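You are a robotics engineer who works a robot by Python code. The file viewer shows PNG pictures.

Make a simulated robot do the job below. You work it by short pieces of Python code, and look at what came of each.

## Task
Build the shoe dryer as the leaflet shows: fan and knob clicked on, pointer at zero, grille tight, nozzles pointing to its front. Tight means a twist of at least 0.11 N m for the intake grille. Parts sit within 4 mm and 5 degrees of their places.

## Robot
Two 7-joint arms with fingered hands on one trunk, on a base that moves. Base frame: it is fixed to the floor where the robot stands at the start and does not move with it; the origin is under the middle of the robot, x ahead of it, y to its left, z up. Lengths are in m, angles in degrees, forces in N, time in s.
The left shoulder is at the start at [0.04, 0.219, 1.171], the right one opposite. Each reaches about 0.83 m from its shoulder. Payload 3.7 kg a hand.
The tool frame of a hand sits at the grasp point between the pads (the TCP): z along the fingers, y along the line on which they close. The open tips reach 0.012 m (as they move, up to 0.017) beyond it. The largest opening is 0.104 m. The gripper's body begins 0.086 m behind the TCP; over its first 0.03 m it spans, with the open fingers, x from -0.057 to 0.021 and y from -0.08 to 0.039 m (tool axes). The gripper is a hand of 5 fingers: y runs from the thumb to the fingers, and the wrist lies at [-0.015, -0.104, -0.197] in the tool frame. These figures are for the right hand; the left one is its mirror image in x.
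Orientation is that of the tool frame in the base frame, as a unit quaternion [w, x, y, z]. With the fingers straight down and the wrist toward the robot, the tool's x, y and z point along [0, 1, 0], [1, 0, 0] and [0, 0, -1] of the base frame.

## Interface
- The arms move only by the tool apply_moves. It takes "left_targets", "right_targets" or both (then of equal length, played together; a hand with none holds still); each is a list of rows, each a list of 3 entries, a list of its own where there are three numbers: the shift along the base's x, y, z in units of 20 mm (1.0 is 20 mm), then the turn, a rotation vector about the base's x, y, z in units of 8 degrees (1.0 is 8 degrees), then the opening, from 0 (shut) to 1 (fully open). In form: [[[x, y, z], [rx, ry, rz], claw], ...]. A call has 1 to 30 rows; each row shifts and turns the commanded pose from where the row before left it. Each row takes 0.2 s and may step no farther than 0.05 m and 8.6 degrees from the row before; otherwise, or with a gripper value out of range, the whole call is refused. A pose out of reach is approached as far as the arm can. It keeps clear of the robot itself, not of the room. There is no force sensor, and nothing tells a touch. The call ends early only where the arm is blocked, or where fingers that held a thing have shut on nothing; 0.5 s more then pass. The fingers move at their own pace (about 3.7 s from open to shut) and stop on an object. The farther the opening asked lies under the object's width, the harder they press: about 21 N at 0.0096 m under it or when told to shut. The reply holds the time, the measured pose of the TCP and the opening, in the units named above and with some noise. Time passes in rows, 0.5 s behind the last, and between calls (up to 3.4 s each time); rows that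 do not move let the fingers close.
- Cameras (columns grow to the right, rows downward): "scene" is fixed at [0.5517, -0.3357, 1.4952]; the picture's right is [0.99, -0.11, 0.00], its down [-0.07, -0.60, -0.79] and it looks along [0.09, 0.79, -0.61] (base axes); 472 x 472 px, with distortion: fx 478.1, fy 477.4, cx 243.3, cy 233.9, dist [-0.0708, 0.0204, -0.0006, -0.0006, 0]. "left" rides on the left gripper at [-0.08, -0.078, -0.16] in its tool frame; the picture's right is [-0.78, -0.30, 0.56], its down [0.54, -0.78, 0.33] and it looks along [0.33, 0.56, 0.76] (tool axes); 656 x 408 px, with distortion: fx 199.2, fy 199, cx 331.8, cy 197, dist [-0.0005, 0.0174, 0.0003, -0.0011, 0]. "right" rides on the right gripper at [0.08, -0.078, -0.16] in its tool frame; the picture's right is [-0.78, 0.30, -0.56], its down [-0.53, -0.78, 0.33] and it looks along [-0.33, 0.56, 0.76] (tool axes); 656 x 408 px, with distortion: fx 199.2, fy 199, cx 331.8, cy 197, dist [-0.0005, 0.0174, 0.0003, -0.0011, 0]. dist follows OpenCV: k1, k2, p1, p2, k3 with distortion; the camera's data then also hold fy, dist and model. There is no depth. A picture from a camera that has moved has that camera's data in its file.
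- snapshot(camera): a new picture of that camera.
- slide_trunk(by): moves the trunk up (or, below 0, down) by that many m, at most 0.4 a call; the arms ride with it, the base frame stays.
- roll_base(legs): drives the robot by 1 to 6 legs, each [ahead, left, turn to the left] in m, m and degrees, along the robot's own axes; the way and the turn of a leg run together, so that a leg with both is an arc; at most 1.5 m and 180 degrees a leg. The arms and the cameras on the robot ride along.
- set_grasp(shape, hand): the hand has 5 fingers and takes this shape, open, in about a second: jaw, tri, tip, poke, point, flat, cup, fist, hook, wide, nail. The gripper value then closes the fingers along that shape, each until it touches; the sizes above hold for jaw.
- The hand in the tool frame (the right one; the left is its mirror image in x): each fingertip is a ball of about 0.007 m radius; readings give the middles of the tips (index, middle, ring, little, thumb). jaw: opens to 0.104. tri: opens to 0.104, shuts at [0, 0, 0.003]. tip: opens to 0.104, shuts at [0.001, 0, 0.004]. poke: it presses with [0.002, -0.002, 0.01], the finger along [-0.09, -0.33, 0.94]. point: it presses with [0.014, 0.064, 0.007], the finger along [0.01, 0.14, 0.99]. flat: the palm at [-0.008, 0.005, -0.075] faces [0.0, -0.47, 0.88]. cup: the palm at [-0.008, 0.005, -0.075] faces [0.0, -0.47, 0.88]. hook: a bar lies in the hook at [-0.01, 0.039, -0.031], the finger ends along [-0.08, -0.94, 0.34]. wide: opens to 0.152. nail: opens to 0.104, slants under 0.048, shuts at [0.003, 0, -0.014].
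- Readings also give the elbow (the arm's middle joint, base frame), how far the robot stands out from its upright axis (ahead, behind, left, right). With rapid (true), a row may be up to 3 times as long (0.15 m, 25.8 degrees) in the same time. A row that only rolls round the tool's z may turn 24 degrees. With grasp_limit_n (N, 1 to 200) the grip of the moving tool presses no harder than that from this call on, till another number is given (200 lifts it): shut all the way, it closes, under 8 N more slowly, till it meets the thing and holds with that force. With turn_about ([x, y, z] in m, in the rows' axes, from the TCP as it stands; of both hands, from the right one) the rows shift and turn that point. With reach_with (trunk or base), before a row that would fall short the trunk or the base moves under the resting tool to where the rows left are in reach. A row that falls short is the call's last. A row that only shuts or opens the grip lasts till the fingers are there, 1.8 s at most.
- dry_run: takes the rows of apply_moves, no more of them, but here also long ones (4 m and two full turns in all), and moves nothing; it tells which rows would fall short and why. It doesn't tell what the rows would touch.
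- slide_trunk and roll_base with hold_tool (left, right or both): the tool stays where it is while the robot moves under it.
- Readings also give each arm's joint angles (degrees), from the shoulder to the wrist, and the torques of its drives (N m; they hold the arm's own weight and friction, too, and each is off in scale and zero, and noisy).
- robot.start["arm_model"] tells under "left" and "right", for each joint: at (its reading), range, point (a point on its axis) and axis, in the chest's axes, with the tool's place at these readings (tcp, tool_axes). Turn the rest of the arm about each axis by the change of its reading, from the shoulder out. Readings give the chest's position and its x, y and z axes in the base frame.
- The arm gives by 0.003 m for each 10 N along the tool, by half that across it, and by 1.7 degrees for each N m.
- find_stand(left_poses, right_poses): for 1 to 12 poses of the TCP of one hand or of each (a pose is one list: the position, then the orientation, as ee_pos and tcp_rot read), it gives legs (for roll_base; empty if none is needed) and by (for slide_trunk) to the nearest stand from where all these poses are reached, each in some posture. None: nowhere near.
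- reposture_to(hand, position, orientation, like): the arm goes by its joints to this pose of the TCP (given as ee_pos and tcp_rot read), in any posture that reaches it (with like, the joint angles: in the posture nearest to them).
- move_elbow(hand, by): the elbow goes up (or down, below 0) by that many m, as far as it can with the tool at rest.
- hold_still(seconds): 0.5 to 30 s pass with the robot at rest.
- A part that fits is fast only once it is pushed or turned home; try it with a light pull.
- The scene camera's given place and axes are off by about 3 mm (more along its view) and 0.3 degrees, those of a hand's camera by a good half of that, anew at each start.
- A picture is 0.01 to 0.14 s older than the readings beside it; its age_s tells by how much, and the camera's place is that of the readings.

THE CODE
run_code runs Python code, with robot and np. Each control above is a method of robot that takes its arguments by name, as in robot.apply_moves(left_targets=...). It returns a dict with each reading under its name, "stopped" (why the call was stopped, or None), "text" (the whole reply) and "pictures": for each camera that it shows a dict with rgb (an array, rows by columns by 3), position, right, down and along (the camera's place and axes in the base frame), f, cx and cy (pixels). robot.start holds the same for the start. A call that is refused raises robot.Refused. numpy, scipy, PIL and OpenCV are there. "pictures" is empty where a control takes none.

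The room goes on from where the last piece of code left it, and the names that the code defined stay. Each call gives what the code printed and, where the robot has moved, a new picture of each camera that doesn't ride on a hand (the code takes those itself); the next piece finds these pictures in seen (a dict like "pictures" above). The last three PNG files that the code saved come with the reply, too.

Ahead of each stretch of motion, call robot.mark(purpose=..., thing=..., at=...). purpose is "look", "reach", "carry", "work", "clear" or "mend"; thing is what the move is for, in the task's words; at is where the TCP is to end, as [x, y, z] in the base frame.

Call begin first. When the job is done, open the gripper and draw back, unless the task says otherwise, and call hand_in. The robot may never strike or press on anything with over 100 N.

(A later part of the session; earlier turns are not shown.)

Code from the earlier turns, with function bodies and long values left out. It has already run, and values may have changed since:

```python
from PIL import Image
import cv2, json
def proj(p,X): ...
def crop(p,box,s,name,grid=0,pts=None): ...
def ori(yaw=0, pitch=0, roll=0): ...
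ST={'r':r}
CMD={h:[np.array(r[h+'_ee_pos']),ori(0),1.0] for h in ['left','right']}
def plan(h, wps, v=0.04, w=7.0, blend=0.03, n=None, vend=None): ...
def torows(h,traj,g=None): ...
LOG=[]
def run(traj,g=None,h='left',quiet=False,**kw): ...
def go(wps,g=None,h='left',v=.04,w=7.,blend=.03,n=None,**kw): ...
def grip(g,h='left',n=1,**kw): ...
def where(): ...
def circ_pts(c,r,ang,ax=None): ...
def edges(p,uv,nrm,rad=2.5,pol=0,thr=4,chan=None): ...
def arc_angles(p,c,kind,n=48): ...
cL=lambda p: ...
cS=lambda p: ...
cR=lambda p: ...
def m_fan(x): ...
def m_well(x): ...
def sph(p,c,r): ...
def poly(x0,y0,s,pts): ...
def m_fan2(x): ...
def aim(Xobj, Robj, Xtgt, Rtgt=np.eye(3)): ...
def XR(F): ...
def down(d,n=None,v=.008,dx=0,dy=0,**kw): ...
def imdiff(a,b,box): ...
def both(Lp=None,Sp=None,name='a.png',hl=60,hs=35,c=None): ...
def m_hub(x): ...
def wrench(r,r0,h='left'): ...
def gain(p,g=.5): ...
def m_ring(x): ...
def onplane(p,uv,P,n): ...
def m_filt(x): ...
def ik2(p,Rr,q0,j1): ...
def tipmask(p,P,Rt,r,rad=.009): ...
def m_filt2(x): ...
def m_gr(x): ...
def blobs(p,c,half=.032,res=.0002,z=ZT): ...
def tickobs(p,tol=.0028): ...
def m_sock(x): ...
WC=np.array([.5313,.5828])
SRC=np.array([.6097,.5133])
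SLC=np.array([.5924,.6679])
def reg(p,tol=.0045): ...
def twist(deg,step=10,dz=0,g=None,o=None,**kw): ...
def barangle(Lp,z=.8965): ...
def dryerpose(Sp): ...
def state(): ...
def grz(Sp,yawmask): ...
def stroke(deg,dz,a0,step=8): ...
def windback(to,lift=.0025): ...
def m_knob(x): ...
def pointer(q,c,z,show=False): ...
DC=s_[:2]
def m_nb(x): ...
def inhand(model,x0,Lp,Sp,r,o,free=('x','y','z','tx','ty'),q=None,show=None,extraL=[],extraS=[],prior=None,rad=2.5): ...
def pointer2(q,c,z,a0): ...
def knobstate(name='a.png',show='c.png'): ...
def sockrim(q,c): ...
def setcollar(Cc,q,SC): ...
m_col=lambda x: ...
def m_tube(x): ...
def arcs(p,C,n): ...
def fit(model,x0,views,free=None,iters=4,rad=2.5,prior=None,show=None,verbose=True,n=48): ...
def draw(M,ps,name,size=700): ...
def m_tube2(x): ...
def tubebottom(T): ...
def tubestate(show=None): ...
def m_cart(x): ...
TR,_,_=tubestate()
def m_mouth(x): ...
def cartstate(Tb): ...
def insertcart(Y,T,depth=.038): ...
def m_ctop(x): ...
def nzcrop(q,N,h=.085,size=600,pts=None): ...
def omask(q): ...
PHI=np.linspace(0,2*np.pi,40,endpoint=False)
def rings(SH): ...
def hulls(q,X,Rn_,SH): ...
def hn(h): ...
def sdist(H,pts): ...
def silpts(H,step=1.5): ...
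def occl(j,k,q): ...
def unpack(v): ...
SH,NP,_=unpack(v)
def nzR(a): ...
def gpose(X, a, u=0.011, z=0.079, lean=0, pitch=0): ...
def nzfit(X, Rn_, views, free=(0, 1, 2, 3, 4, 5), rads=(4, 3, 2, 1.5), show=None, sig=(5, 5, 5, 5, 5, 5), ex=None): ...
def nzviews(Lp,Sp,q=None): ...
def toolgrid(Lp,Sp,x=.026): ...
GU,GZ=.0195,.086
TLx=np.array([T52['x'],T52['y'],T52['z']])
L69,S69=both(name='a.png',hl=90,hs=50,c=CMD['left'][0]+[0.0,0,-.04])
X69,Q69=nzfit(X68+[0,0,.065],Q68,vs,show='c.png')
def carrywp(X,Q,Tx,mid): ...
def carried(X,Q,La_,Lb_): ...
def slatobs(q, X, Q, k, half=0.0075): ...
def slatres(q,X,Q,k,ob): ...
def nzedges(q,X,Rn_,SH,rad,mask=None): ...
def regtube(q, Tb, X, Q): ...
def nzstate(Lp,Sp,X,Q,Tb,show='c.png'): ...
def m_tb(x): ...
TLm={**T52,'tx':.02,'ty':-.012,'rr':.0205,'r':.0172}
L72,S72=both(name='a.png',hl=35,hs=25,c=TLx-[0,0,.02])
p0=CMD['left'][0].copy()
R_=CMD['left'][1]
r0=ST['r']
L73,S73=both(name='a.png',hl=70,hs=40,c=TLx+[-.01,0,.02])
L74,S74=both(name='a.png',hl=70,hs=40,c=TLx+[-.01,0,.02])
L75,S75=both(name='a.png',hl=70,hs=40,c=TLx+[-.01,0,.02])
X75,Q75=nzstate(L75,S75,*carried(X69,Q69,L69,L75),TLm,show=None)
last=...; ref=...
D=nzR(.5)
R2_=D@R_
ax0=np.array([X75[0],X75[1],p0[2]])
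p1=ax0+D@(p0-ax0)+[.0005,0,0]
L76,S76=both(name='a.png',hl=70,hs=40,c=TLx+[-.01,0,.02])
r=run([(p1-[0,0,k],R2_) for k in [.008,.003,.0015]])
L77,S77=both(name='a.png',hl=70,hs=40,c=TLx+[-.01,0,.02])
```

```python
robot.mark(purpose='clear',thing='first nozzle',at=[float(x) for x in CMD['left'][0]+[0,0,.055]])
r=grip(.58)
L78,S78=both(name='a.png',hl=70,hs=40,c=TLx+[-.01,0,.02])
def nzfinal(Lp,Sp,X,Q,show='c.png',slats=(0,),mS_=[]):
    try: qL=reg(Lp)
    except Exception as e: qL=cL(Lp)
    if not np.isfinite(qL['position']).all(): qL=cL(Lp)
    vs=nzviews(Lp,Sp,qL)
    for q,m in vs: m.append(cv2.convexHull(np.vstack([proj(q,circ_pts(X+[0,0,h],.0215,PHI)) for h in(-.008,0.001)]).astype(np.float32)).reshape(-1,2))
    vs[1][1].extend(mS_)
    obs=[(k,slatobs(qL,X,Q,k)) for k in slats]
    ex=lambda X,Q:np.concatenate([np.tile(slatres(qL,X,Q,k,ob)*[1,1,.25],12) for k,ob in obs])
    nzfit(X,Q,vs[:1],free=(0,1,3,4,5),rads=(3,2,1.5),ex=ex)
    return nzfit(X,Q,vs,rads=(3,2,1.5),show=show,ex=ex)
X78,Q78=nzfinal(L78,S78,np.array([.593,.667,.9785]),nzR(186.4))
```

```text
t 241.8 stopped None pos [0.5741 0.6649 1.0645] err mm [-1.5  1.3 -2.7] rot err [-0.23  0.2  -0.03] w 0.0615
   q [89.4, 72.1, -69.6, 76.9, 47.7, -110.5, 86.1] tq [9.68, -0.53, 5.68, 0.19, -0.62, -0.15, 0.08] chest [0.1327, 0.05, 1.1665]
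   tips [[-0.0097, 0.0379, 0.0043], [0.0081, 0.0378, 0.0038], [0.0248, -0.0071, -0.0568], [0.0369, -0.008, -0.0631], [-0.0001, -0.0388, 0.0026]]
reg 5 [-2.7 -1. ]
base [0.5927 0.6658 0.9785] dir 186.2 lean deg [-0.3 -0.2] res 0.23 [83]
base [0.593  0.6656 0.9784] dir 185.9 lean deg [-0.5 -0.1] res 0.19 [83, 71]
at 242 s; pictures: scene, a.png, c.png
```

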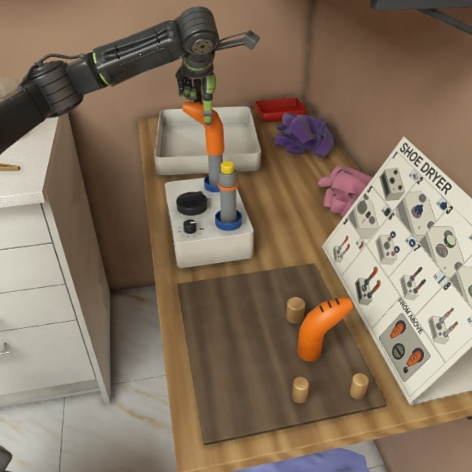

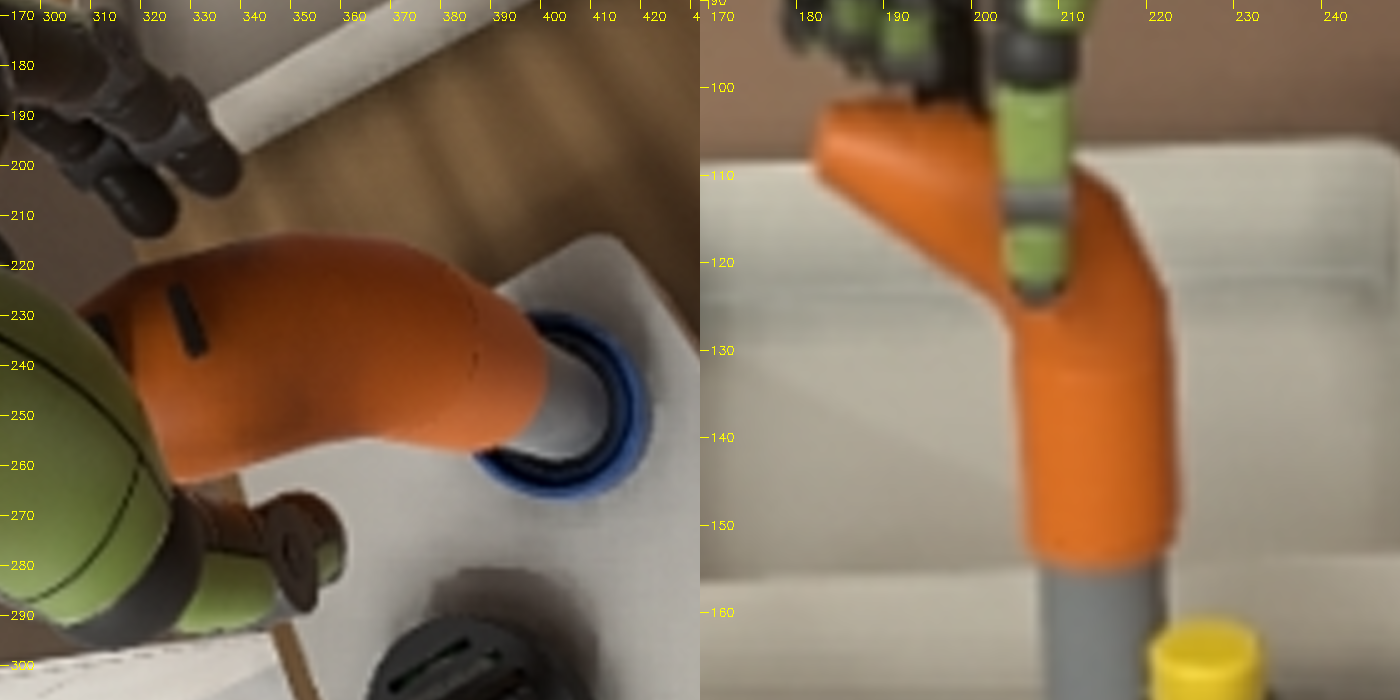

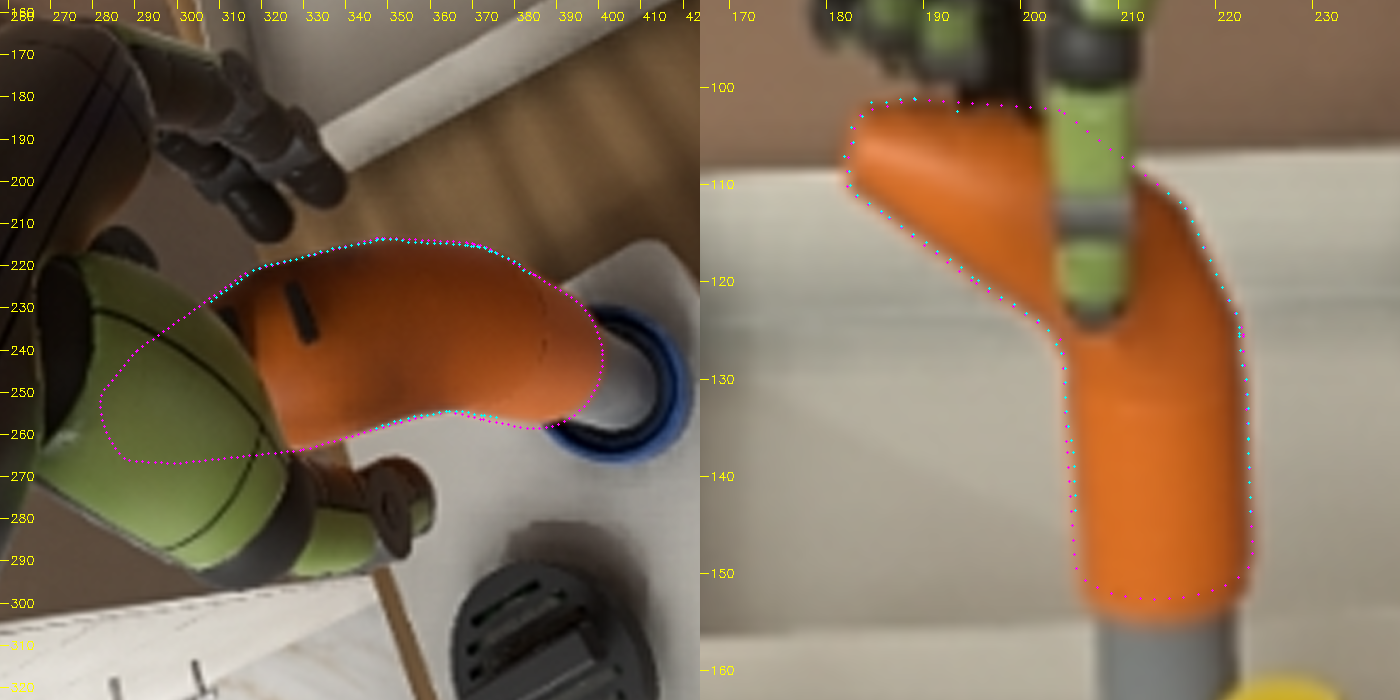

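```python
pg,Rg_=gpose(NP[1]+[.001,-.0008,0],6.2,GU,GZ)
p=CMD['left'][0]
wp=[(p+[0,0,.058],None),([.665,.48,1.12],ori(10)),([pg[0],pg[1],1.0],Rg_),([pg[0],pg[1],.94],Rg_)]
tr_=plan('left',wp,w=8.3,blend=.015);print(len(tr_));print(np.round([t[0] for t in tr_[:6]],3))
d=robot.dry_run(left_targets=torows('left',tr_))['text'];print(d)
if d.startswith('every row'):
    robot.mark(purpose='reach',thing='second nozzle',at=[float(x) for x in pg])
    r=run(tr_)
    L79,S79=both(name='a.png',hl=90,hs=50,c=pg+[0.0,0,.0])
    vs=nzviews(L79,S79);vs[1][1].append(np.array([[280,290],[306,290],[306,325],[280,325]]))
    X79,Q79=nzfit(NP[1],nzR(6.2),vs,free=(0,1,5),show='c.png');where()
    X79h,_=nzfit(NP[1],nzR(6.2),vs[:1],free=(0,1,5));nzfit(NP[1],nzR(6.2),vs[1:],free=(0,1,5))
    Image.fromarray(np.hstack([crop(x,(175,90,240,195),10,None,5) for x in (S78,S79)])).save('b.png')
```

```text
27
[[0.576 0.664 1.083]
 [0.576 0.663 1.114]
 [0.582 0.651 1.125]
 [0.59  0.634 1.124]
 [0.599 0.616 1.124]
 [0.607 0.599 1.123]]
every row is in reach
left fingertips at the last pose, as now bent (base frame): [[0.74, 0.158, 0.935], [0.757, 0.16, 0.935], [0.769, 0.207, 0.996], [0.781, 0.209, 1.002], [0.741, 0.236, 0.936]]
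t 248.3 stopped None pos [0.7454 0.1962 0.9408] err mm [ 0.5 -0.4  0.8] rot err [-0.01  0.11 -0.24] w 0.0615
   q [78.3, 24.1, -65.7, 46.5, 102.4, -80.4, -65.9] tq [17.59, -0.14, 4.94, 0.66, 0.78, 0.03, -0.02] chest [0.1344, 0.0474, 1.1673]
   tips [[-0.0097, 0.0379, 0.0043], [0.0081, 0.0378, 0.0038], [0.0252, -0.0073, -0.0555], [0.0366, -0.0084, -0.0623], [-0.0001, -0.0388, 0.0026]]
base [0.7247 0.1948 0.8098] dir 5.6 lean deg [0. 0.] res 0.25 [122, 84]
tcp [0.7443 0.196  0.9421] off mm [-0.6 -0.6  2.1] rot [-0.05  0.18 -0.29]
base [0.7253 0.1943 0.8098] dir 6.4 lean deg [0. 0.] res 0.14 [123]
base [0.7249 0.1959 0.8098] dir 6.1 lean deg [0. 0.] res 0.15 [83]
at 248 s; pictures: scene, a.png, c.png, b.png
```

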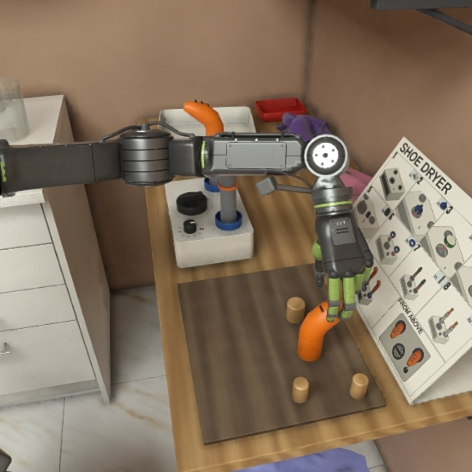

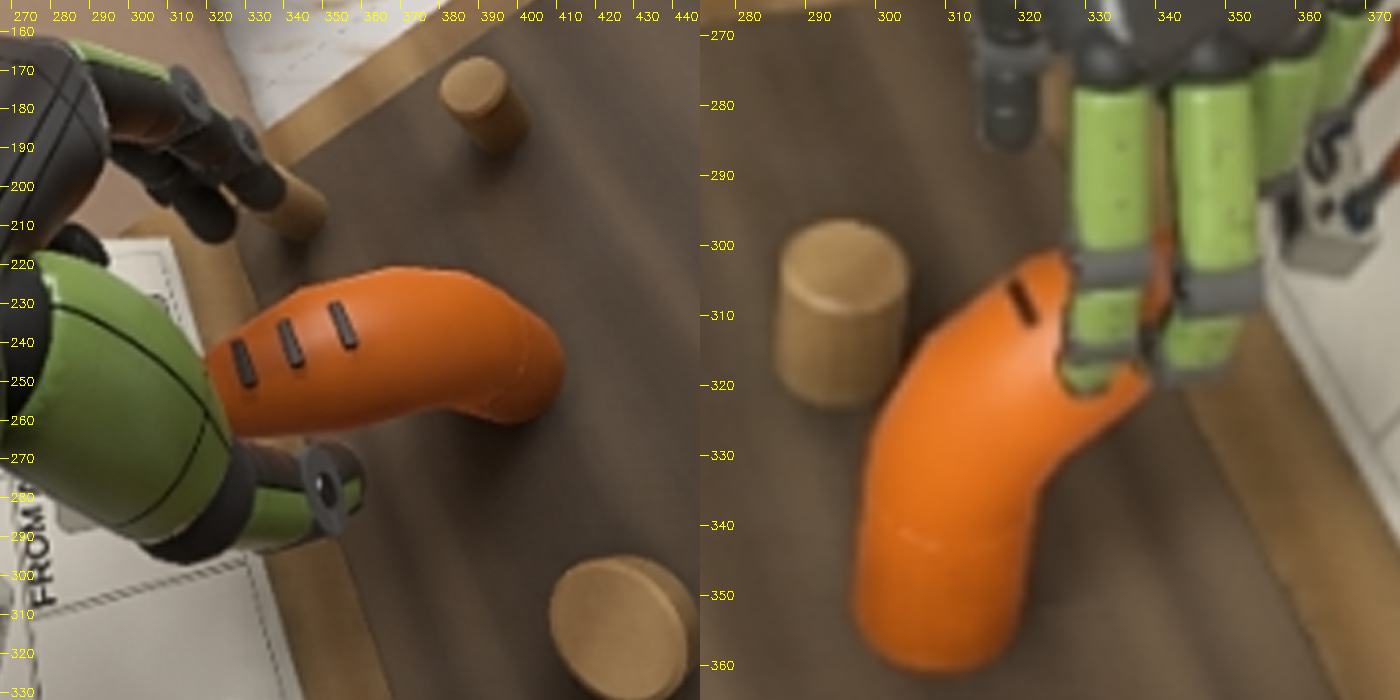

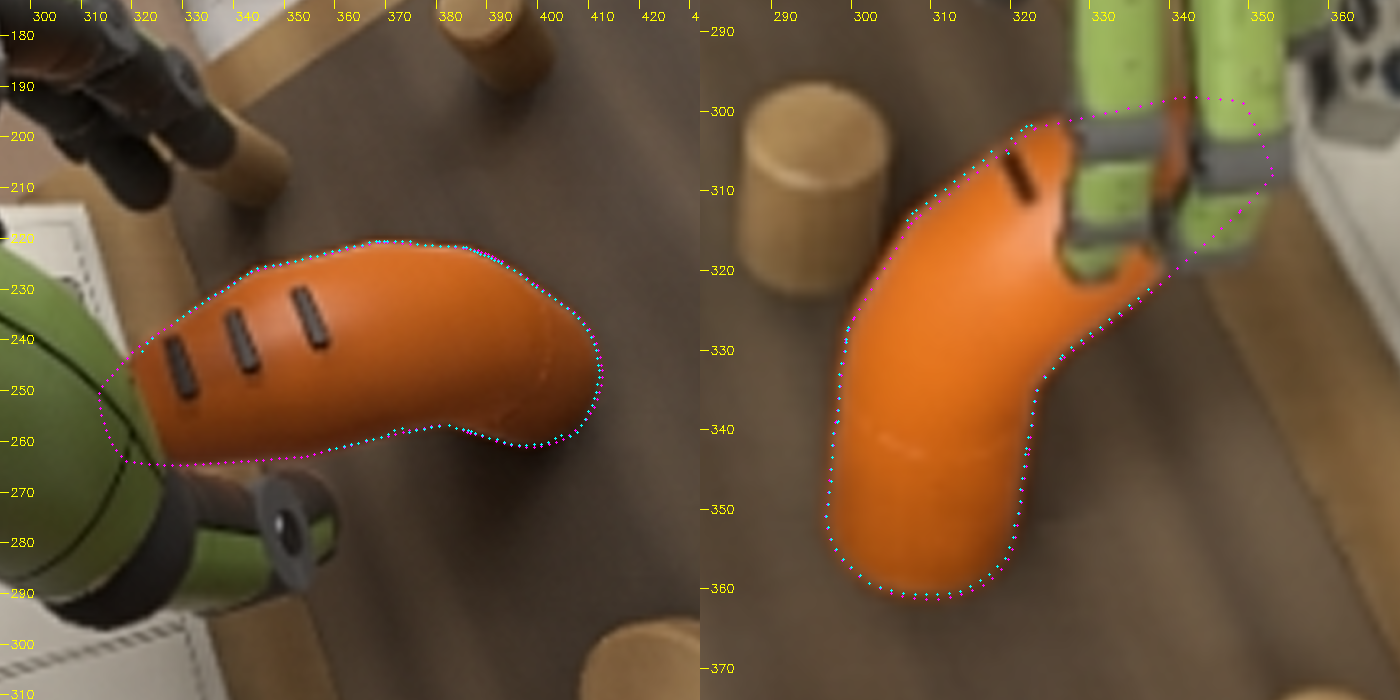

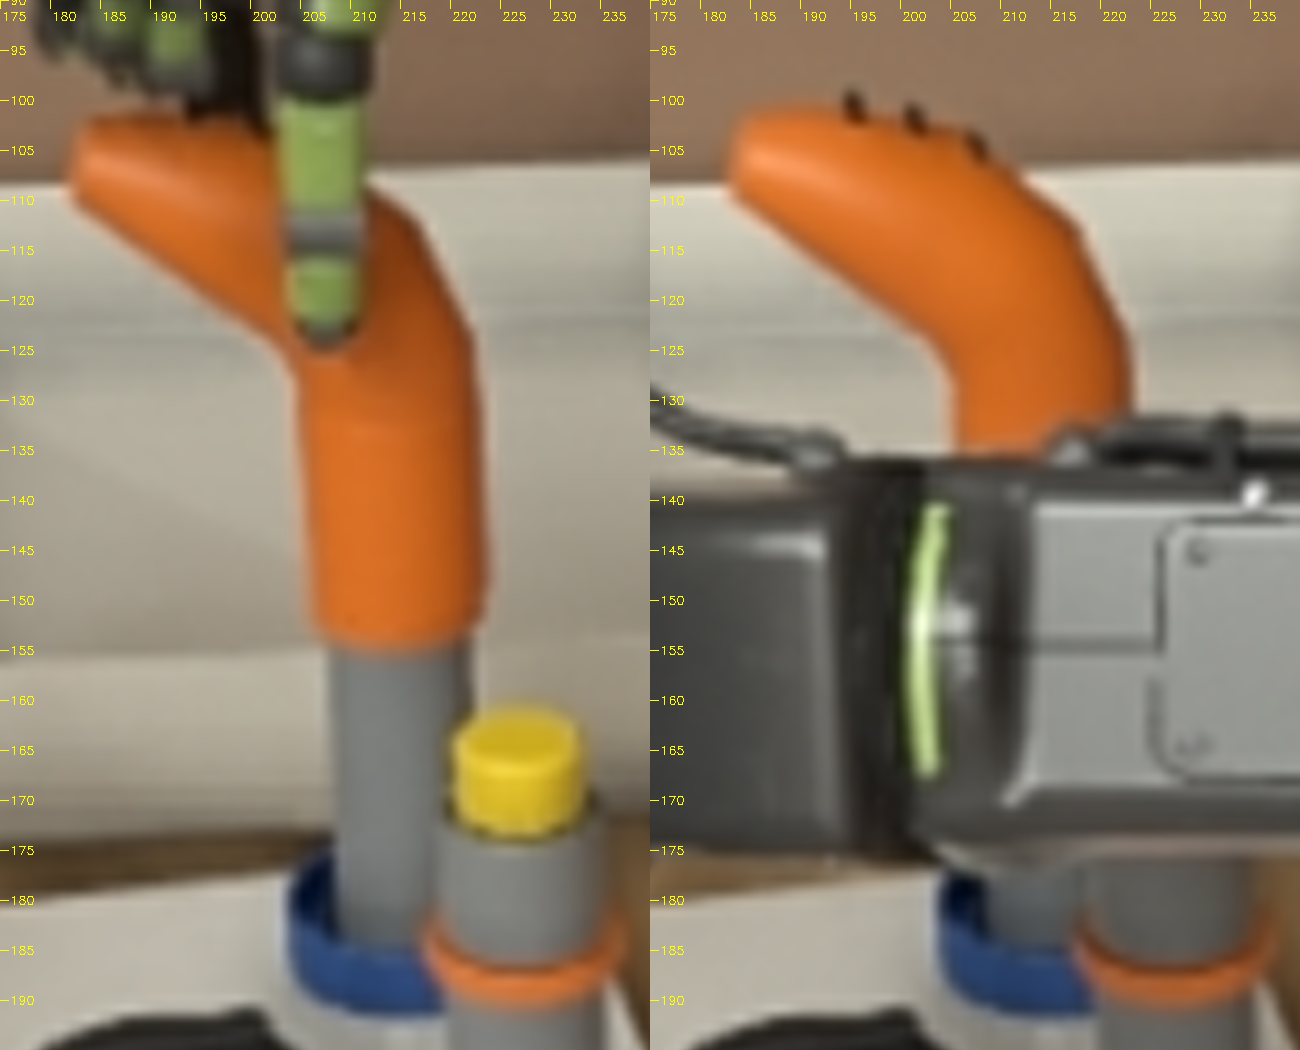

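```python
r=go([(pg+[0,-.0009,0],Rg_)],v=.014)
r=grip(0,grasp_limit_n=20)
L80,S80=both(name='a.png',hl=90,hs=50,c=pg+[0.0,0,-.02])
def nzheld(Lp,Sp,X,Q,show='c.png'):
    vs=nzviews(Lp,Sp);qL=vs[0][0];ob=slatobs(qL,X,Q,0)
    return nzfit(X,Q,vs,rads=(3,2,1.5),show=show,ex=lambda X,Q:np.tile(slatres(qL,X,Q,0,ob)*[1,1,.25],12))
X80,Q80=nzheld(L80,S80,X79,Q79)
TRx=np.array([TR['x'],TR['y'],1.005])
if abs(r['left_fingertips'][4][1]+.027)<.004 and np.degrees(np.linalg.norm(Q80[:2,2]))<4:
    robot.mark(purpose='carry',thing='second nozzle',at=[float(x) for x in gpose(TRx-[0,0,.027],186.5,GU,GZ)[0]])
    r=go([(CMD['left'][0]+[0,0,.06],None)],v=.016)
    L81,S81=both(name='a.png',hl=90,hs=50,c=CMD['left'][0]+[0.0,0,-.04])
    X81,Q81=nzheld(L81,S81,*carried(X80,Q80,L80,L81));where()
    wp=carrywp(X81,Q81,TRx+[0,-.002,0],[([.71,.27,.98],.3),([.675,.39,1.04],.62)])
    tr_=plan('left',wp,w=8.2,blend=.08);print(len(tr_))
    P0,R0c=CMD['left'][:2];o=R0c.T@(X81-P0)
    print(np.round([p+R_@o for p,R_ in tr_],3))
    print(robot.dry_run(left_targets=torows('left',tr_))['text'])
```

```text
t 249.8 stopped None pos [0.7431 0.1963 0.8987] err mm [-1.8  0.6 -0.8] rot err [-0.01  0.11 -0.24] w 0.0615
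   q [74.2, 23.3, -65.3, 45.0, 101.2, -77.5, -69.0] tq [17.28, -0.18, 4.36, 1.41, 0.64, 0.05, 0.19] chest [0.1343, 0.0473, 1.1673]
   tips [[-0.0097, 0.0379, 0.0043], [0.0081, 0.0378, 0.0038], [0.0251, -0.0072, -0.0569], [0.0366, -0.0084, -0.0623], [-0.0001, -0.0388, 0.0026]]
t 251.5 stopped None pos [0.7429 0.1965 0.8982] err mm [-2.   0.8 -1.3] rot err [-0.01  0.23 -0.24] w 0.0334
   q [74.2, 23.3, -65.3, 45.0, 101.2, -77.5, -69.0] tq [18.32, -0.81, 4.71, 1.09, 0.68, 0.08, 0.12] chest [0.1343, 0.0474, 1.1673]
   tips [[-0.0087, 0.0229, 0.0043], [0.0089, 0.0242, 0.0037], [0.0248, -0.0065, -0.0601], [0.0358, -0.0078, -0.0662], [0.0003, -0.0272, 0.003]]
base [0.7241 0.1952 0.8108] dir 7.4 lean deg [1.6 1. ] res 0.11 [94, 68]
t 253.1 stopped None pos [0.7462 0.1963 0.9597] err mm [1.3 0.6 0.2] rot err [-0.01  0.11 -0.24] w 0.0327
   q [79.3, 23.9, -63.6, 47.0, 100.9, -82.6, -64.5] tq [17.5, -1.57, 4.88, 0.77, 0.69, 0.02, 0.21] chest [0.1344, 0.0474, 1.1673]
   tips [[-0.0087, 0.0229, 0.0043], [0.0089, 0.0242, 0.0037], [0.0248, -0.0039, -0.0662], [0.0366, -0.006, -0.0712], [0.0003, -0.0272, 0.003]]
base [0.7269 0.1936 0.8727] dir 7.2 lean deg [0.4 1.4] res 0.12 [90, 74]
tcp [0.7436 0.1955 0.9617] off mm [-1.3 -0.3  2.2] rot [-0.02  0.16 -0.1 ]
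25
[[0.726 0.198 0.879]
 [0.723 0.207 0.892]
 [0.72  0.217 0.907]
 [0.718 0.229 0.923]
 [0.715 0.24  0.939]
 [0.713 0.251 0.954]
 [0.71  0.264 0.968]
 [0.707 0.277 0.981]
 [0.703 0.292 0.991]
 [0.698 0.307 1.   ]
 [0.693 0.324 1.008]
 [0.689 0.34  1.016]
 [0.684 0.357 1.024]
 [0.679 0.374 1.031]
 [0.673 0.389 1.037]
 [0.667 0.404 1.04 ]
 [0.661 0.418 1.041]
 [0.654 0.432 1.042]
 [0.646 0.446 1.043]
 [0.639 0.46  1.044]
 [0.631 0.474 1.044]
 [0.623 0.488 1.045]
 [0.614 0.503 1.046]
 [0.61  0.51  1.04 ]
 [0.609 0.51  1.028]]
every row is in reach
left fingertips at the last pose, as now bent (base frame): [[0.599, 0.535, 1.11], [0.581, 0.534, 1.11], [0.568, 0.507, 1.181], [0.556, 0.504, 1.186], [0.594, 0.484, 1.112]]
at 253 s; pictures: scene, a.png, c.png
```

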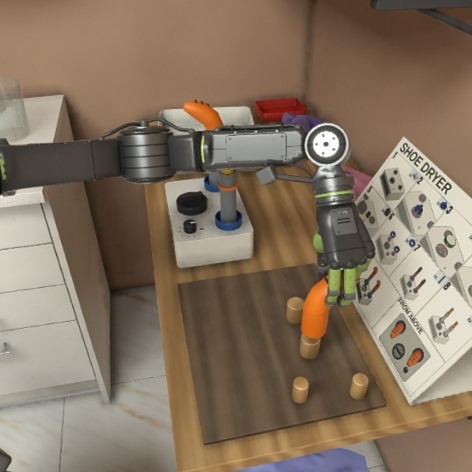

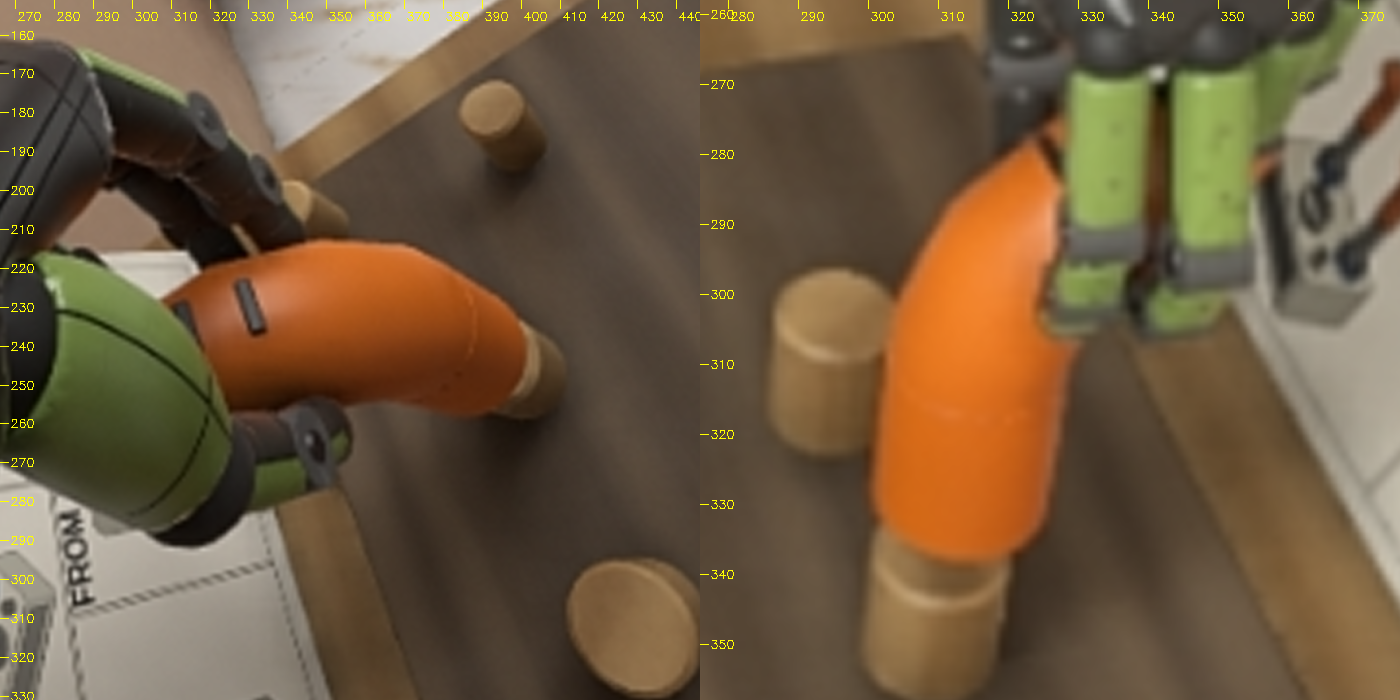

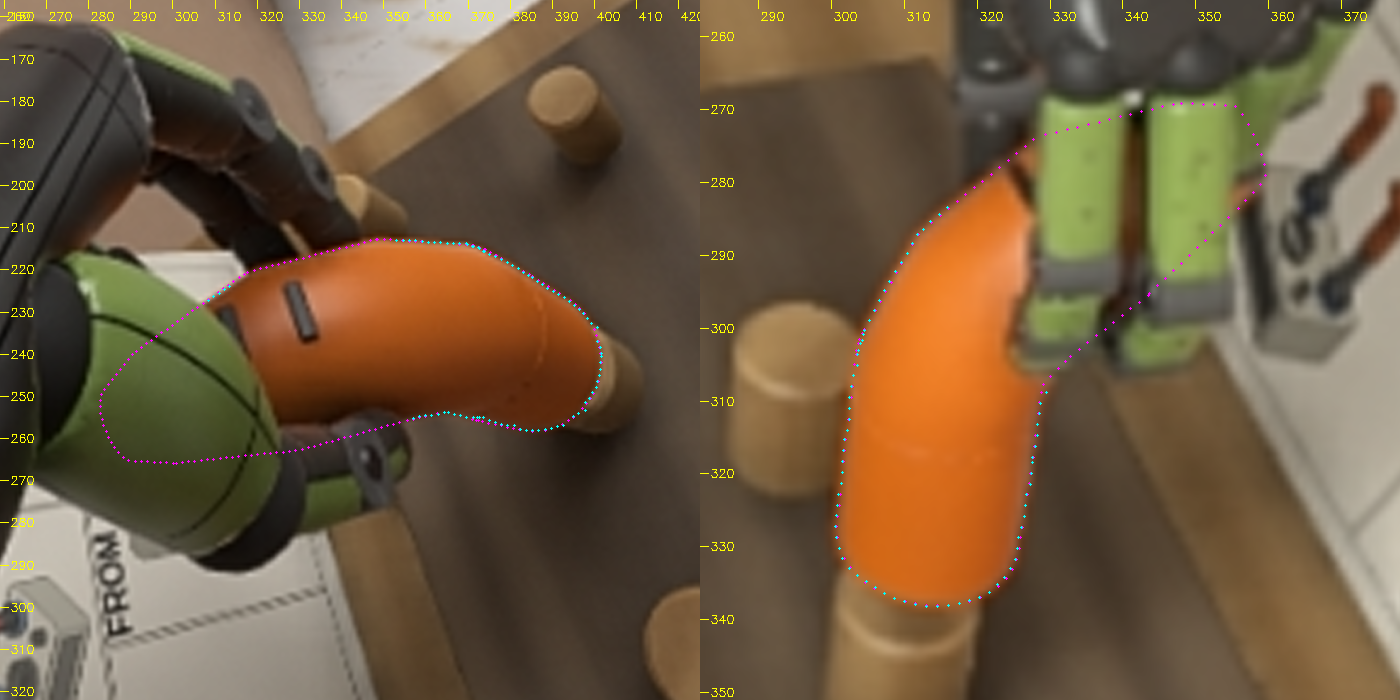

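```python
r=run(tr_)
L82,S82=both(name='a.png',hl=45,hs=30,c=TRx+[0,0,.01])
TRm={**TR,'z':1.005,'rr':.0205,'r':.0172}
X82,Q82=nzstate(L82,S82,*carried(X81,Q81,L81,L82),TRm);where()
```

```text
t 259.0 stopped None pos [0.5912 0.5107 1.1147] err mm [-0.7  0.2 -0.3] rot err [-0.26 -0.1  -0.26] w 0.0325
   q [129.3, 58.3, -117.9, 89.5, 77.3, -114.2, 113.8] tq [10.92, -8.63, 5.83, -2.3, -0.56, -0.59, 0.13] chest [0.1342, 0.0504, 1.1673]
   tips [[-0.0087, 0.0229, 0.0043], [0.0089, 0.0242, 0.0037], [0.0248, -0.0039, -0.0662], [0.0366, -0.006, -0.0712], [0.0011, -0.0275, 0.0025]]
regtube [-3.  -1.1  0.5]
regtube [ 0.1 -0.3 -0.5]
base [0.6078 0.5133 1.0227] dir 184.6 lean deg [-0.4  1.3] res 0.14 [95]
base [0.6079 0.5129 1.026 ] dir 184.2 lean deg [0.7 0.5] res 0.23 [93, 74]
nozzle - tube top [-1.6  0.5 21. ]
tcp [0.5902 0.5136 1.1161] off mm [-1.7  3.1  1.2] rot [-0.09 -0.09 -0.2 ]
at 259 s; pictures: scene, a.png, c.png, b.png
```

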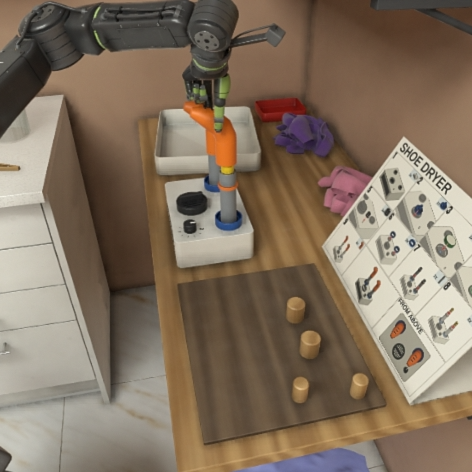

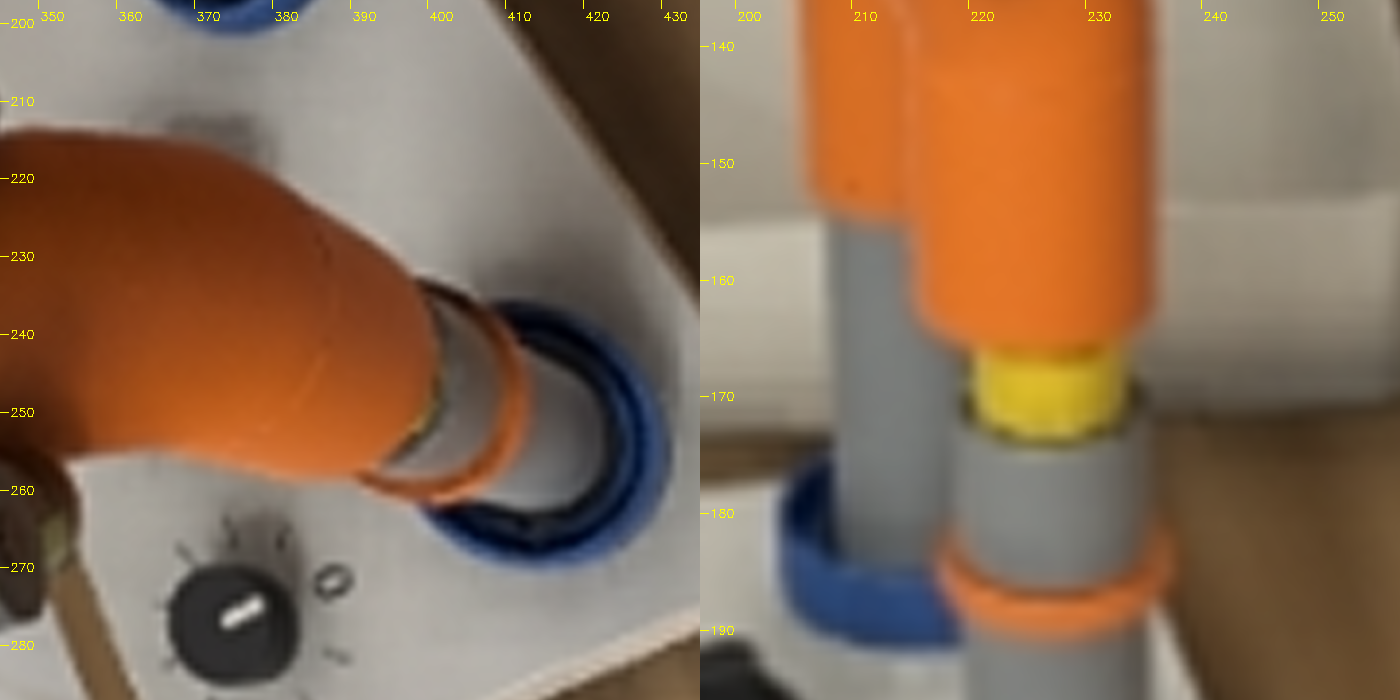

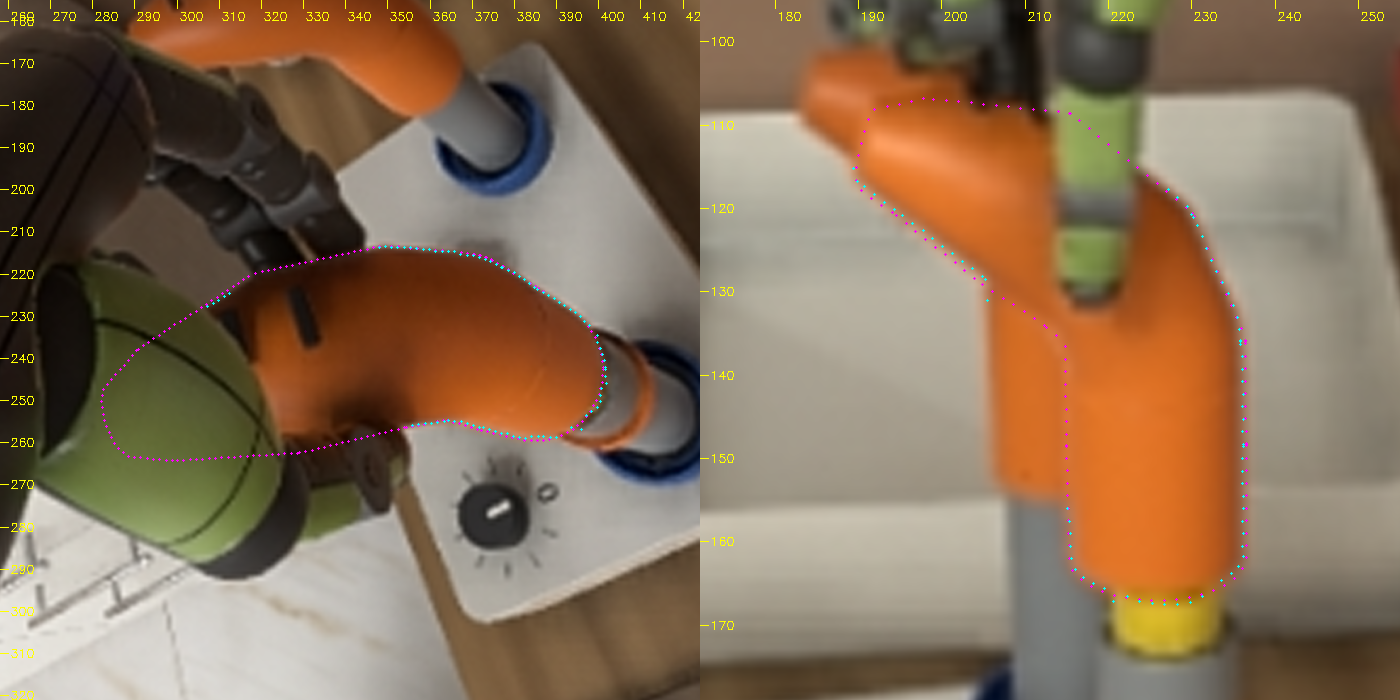

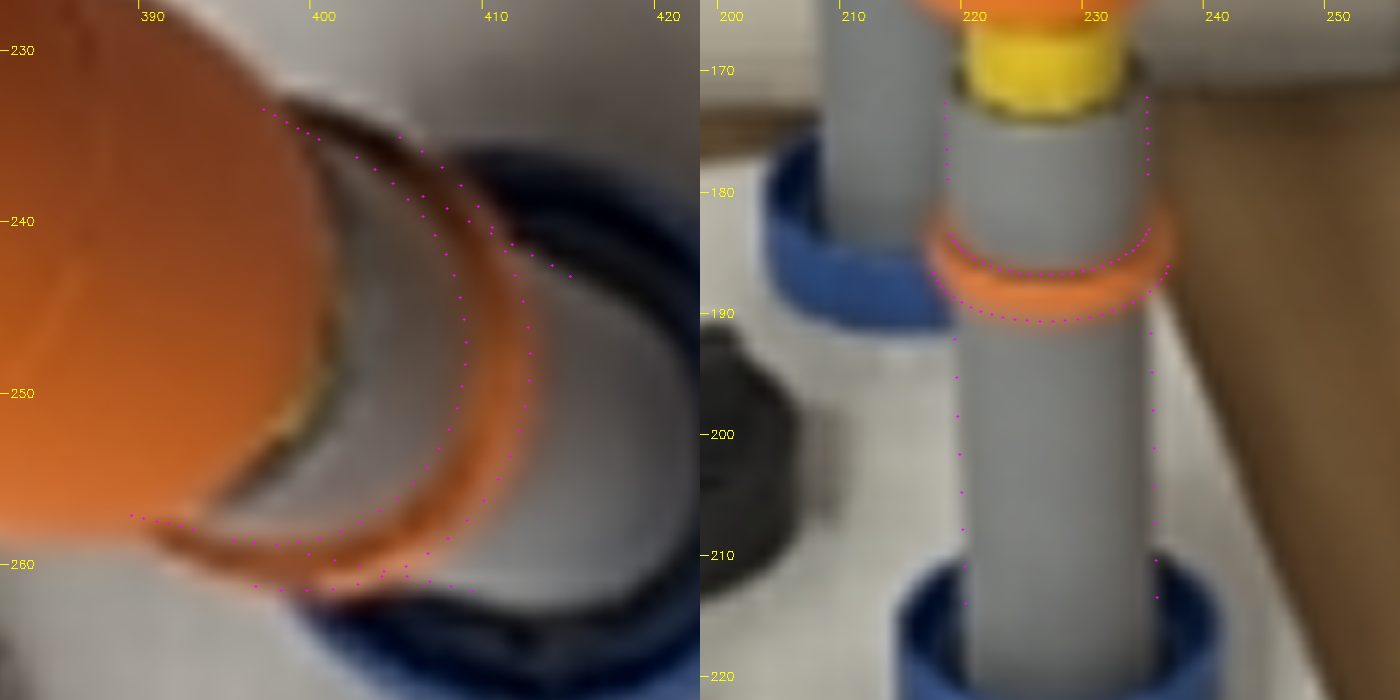

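```python
for Lp in (L80,L81,L82):
    X,Q=carried(X81,Q81,L81,Lp);ob=slatobs(cL(Lp),X,Q,0);print(ob[0],np.degrees(np.arctan2(*ob[1])),slatres(cL(Lp),X,Q,0,ob))
r0=ST['r'];pc,Rc=CMD['left'][:2];Xc=pc+Rc@o
p0,R_=aim(Xc,np.eye(3),Xc+[.0017,-.0006,0],nzR(1.0))
r=run([(p0-[0,0,k],R_) for k in [.005,.012,.018,.022,.027]]);P,_=where();f=wrench(r,r0);print(f)
r1=r
if P[2]-CMD['left'][0][2]<.0035 and f[2]>-4:
    p0=CMD['left'][0]
    r=run([(p0-[0,0,k],R_) for k in [.005,.011,.016,.0195]]);where();print(wrench(r,r1))
L83,S83=both(name='a.png',hl=45,hs=30,c=TRx+[0,0,-.01])
X83,Q83=nzfinal(L83,S83,*carried(X81,Q81,L81,L83))
```

```text
[329.4379 229.7482] 19.458740806372226 [0.7601 0.3204 0.6093]
[330.2196 229.9875] 19.73591395940913 [-0.0216  0.0812  0.3322]
[330.0909 229.9564] 17.699935184690396 [0.107  0.1122 2.3675]
t 260.5 stopped None pos [0.5946 0.5102 1.0877] err mm [ 1.   0.6 -0.3] rot err [-0.14 -0.09 -0.23] w 0.0325
   q [126.0, 58.8, -118.0, 90.8, 76.8, -112.4, 117.1] tq [10.97, -7.21, 6.23, -2.56, -0.55, -0.44, 0.07] chest [0.1343, 0.0504, 1.1673]
   tips [[-0.0087, 0.0229, 0.0043], [0.0089, 0.0242, 0.0037], [0.0248, -0.0039, -0.0662], [0.0366, -0.006, -0.0712], [0.0011, -0.0275, 0.0025]]
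tcp [0.5921 0.5113 1.0893] off mm [-1.5  1.7  1.4] rot [-0.16 -0.03 -0.2 ]
[ 0.5  0.3 -0.7]
t 261.7 stopped None pos [0.5942 0.5105 1.0679] err mm [ 0.6  0.9 -0.6] rot err [-0.14 -0.09 -0.23] w 0.0325
   q [123.8, 59.6, -118.2, 92.0, 76.0, -110.7, 118.7] tq [10.79, -6.68, 5.3, -2.26, -0.6, -0.47, 0.15] chest [0.1343, 0.0504, 1.1673]
   tips [[-0.0087, 0.0229, 0.0043], [0.0089, 0.0242, 0.0037], [0.0248, -0.0039, -0.0662], [0.0366, -0.006, -0.0712], [0.0003, -0.0265, 0.0021]]
tcp [0.5932 0.5114 1.0694] off mm [-0.4  1.8  0.9] rot [-0.2   0.03 -0.17]
[-0.   1.  -1.4]
reg 7 [-2.9 -2.1]
base [0.61   0.5124 0.9802] dir 188.0 lean deg [1.5 0.7] res 0.08 [54]
base [0.6098 0.5125 0.9796] dir 187.6 lean deg [1.4 0.8] res 0.16 [54, 73]
at 262 s; pictures: scene, a.png, c.png
```

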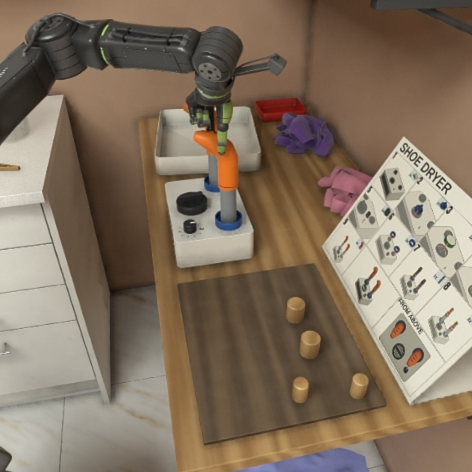

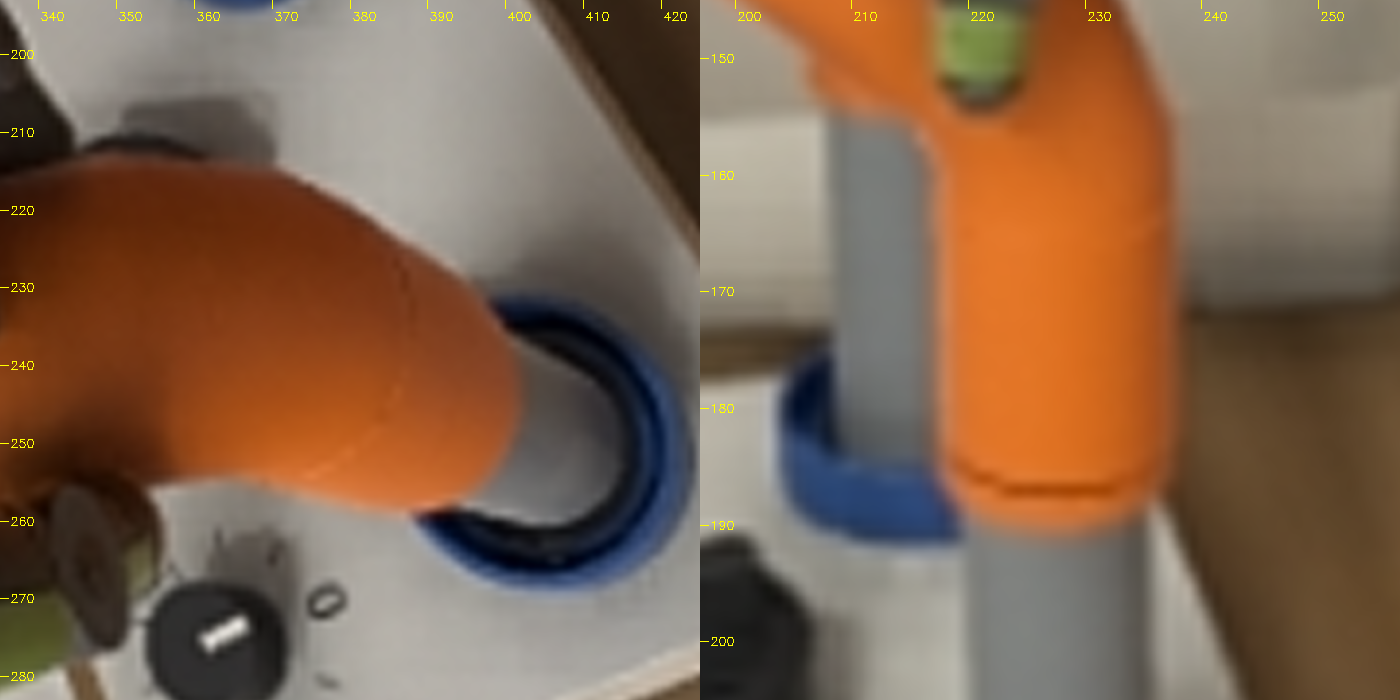

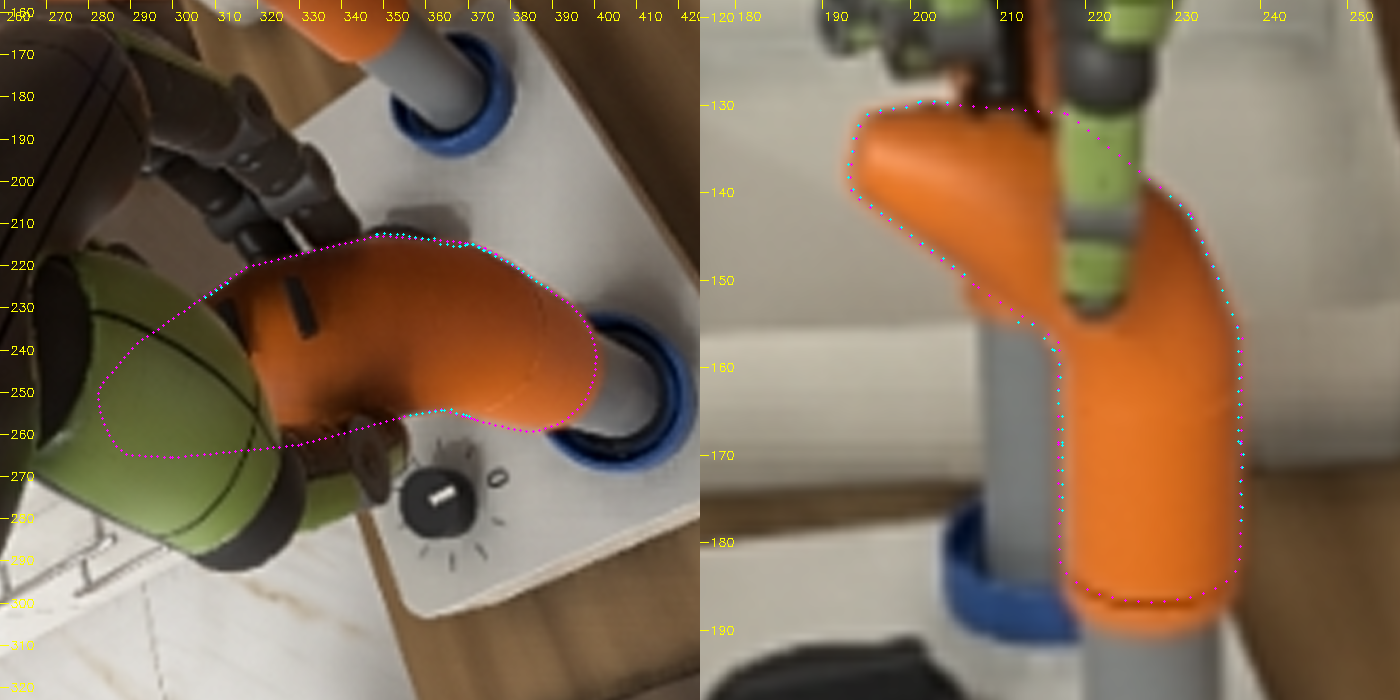

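```python
r0=ST['r'];pc,Rc=CMD['left'][:2];Xc=pc+Rc@o
p1,R_=aim(Xc,np.eye(3),Xc+[-.0005,0,0],nzR(-.6))
robot.mark(purpose='work',thing='second nozzle',at=[float(x) for x in p1-[0,0,.002]])
r=run([(p1-[0,0,k],R_) for k in [.003,.007,.011,.014]]);print(wrench(r,r0))
L84,S84=both(name='a.png',hl=70,hs=40,c=TRx+[-.01,0,.02])
r=run([(p1-[0,0,k],R_) for k in [.008,.003,.0015]]);print(wrench(r,r0))
L85,S85=both(name='a.png',hl=70,hs=40,c=TRx+[-.01,0,.02])
X85,Q85=nzfinal(L85,S85,X83-[0,0,.0015],Q83,show=None)
if abs(np.degrees(np.arctan2(Q85[1,0],Q85[0,0]))%360-186.4)<2 and X85[2]<.9795:
    robot.mark(purpose='clear',thing='second nozzle',at=[float(x) for x in CMD['left'][0]+[0,0,.055]])
    r=grip(.62)
    L86,S86=both(name='a.png',hl=70,hs=40,c=TRx+[-.01,0,.02])
    X86,Q86=nzfinal(L86,S86,X85,Q85)
    Image.fromarray(cv2.resize(L86['rgb'],None,fx=2,fy=2,interpolation=cv2.INTER_CUBIC)).save('b.png')
```

```text
t 262.7 stopped None pos [0.5934 0.5093 1.064 ] err mm [ 0.3 -0.5  9.5] rot err [ 0.22 -0.53 -0.09] w 0.0337
   q [123.2, 60.1, -118.0, 92.8, 75.2, -110.0, 119.0] tq [3.82, -4.6, 1.63, -0.9, 1.04, 0.22, -0.14] chest [0.1313, 0.047, 1.1673]
   tips [[-0.0083, 0.0225, 0.0043], [0.0089, 0.0229, 0.0032], [0.0248, -0.0039, -0.0662], [0.0366, -0.006, -0.0712], [0.0003, -0.0265, 0.0021]]
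[ -0.1  -1.1 -15.9]
t 263.5 stopped None pos [0.5936 0.5106 1.0657] err mm [ 0.5  0.8 -1.3] rot err [-0.27  0.13 -0.21] w 0.0333
   q [124.6, 59.7, -119.5, 92.4, 76.3, -109.9, 118.5] tq [11.11, -7.24, 6.0, -2.81, -0.37, -0.67, 0.07] chest [0.1338, 0.049, 1.1684]
   tips [[-0.0083, 0.0225, 0.0043], [0.0089, 0.0229, 0.0032], [0.0248, -0.0039, -0.0662], [0.0366, -0.006, -0.0712], [0.0003, -0.0265, 0.0021]]
[-1.2 -1.3  1.7]
reg 7 [-3.3 -2.4]
base [0.6097 0.513  0.9781] dir 186.3 lean deg [1.  0.3] res 0.12 [55]
base [0.6096 0.5131 0.9781] dir 186.1 lean deg [1.1 0.3] res 0.11 [53, 77]
t 265.0 stopped None pos [0.5933 0.5104 1.0658] err mm [ 0.2  0.6 -1.2] rot err [-0.27  0.13 -0.21] w 0.0648
   q [124.6, 59.7, -119.5, 92.5, 76.3, -109.9, 118.5] tq [11.25, -6.9, 5.28, -2.33, -0.55, -0.58, 0.12] chest [0.1337, 0.0489, 1.1684]
   tips [[-0.0086, 0.039, 0.0035], [0.0083, 0.0405, 0.0038], [0.025, -0.0062, -0.0569], [0.0371, -0.0083, -0.0631], [0.0004, -0.0395, 0.0034]]
reg 8 [-3.5 -2.1]
base [0.6098 0.5122 0.9781] dir 187.0 lean deg [ 0.7 -0.2] res 0.08 [84]
base [0.6094 0.5125 0.978 ] dir 186.9 lean deg [ 0.9 -0.3] res 0.14 [83, 75]
at 265 s; pictures: scene, a.png, c.png, b.png
```

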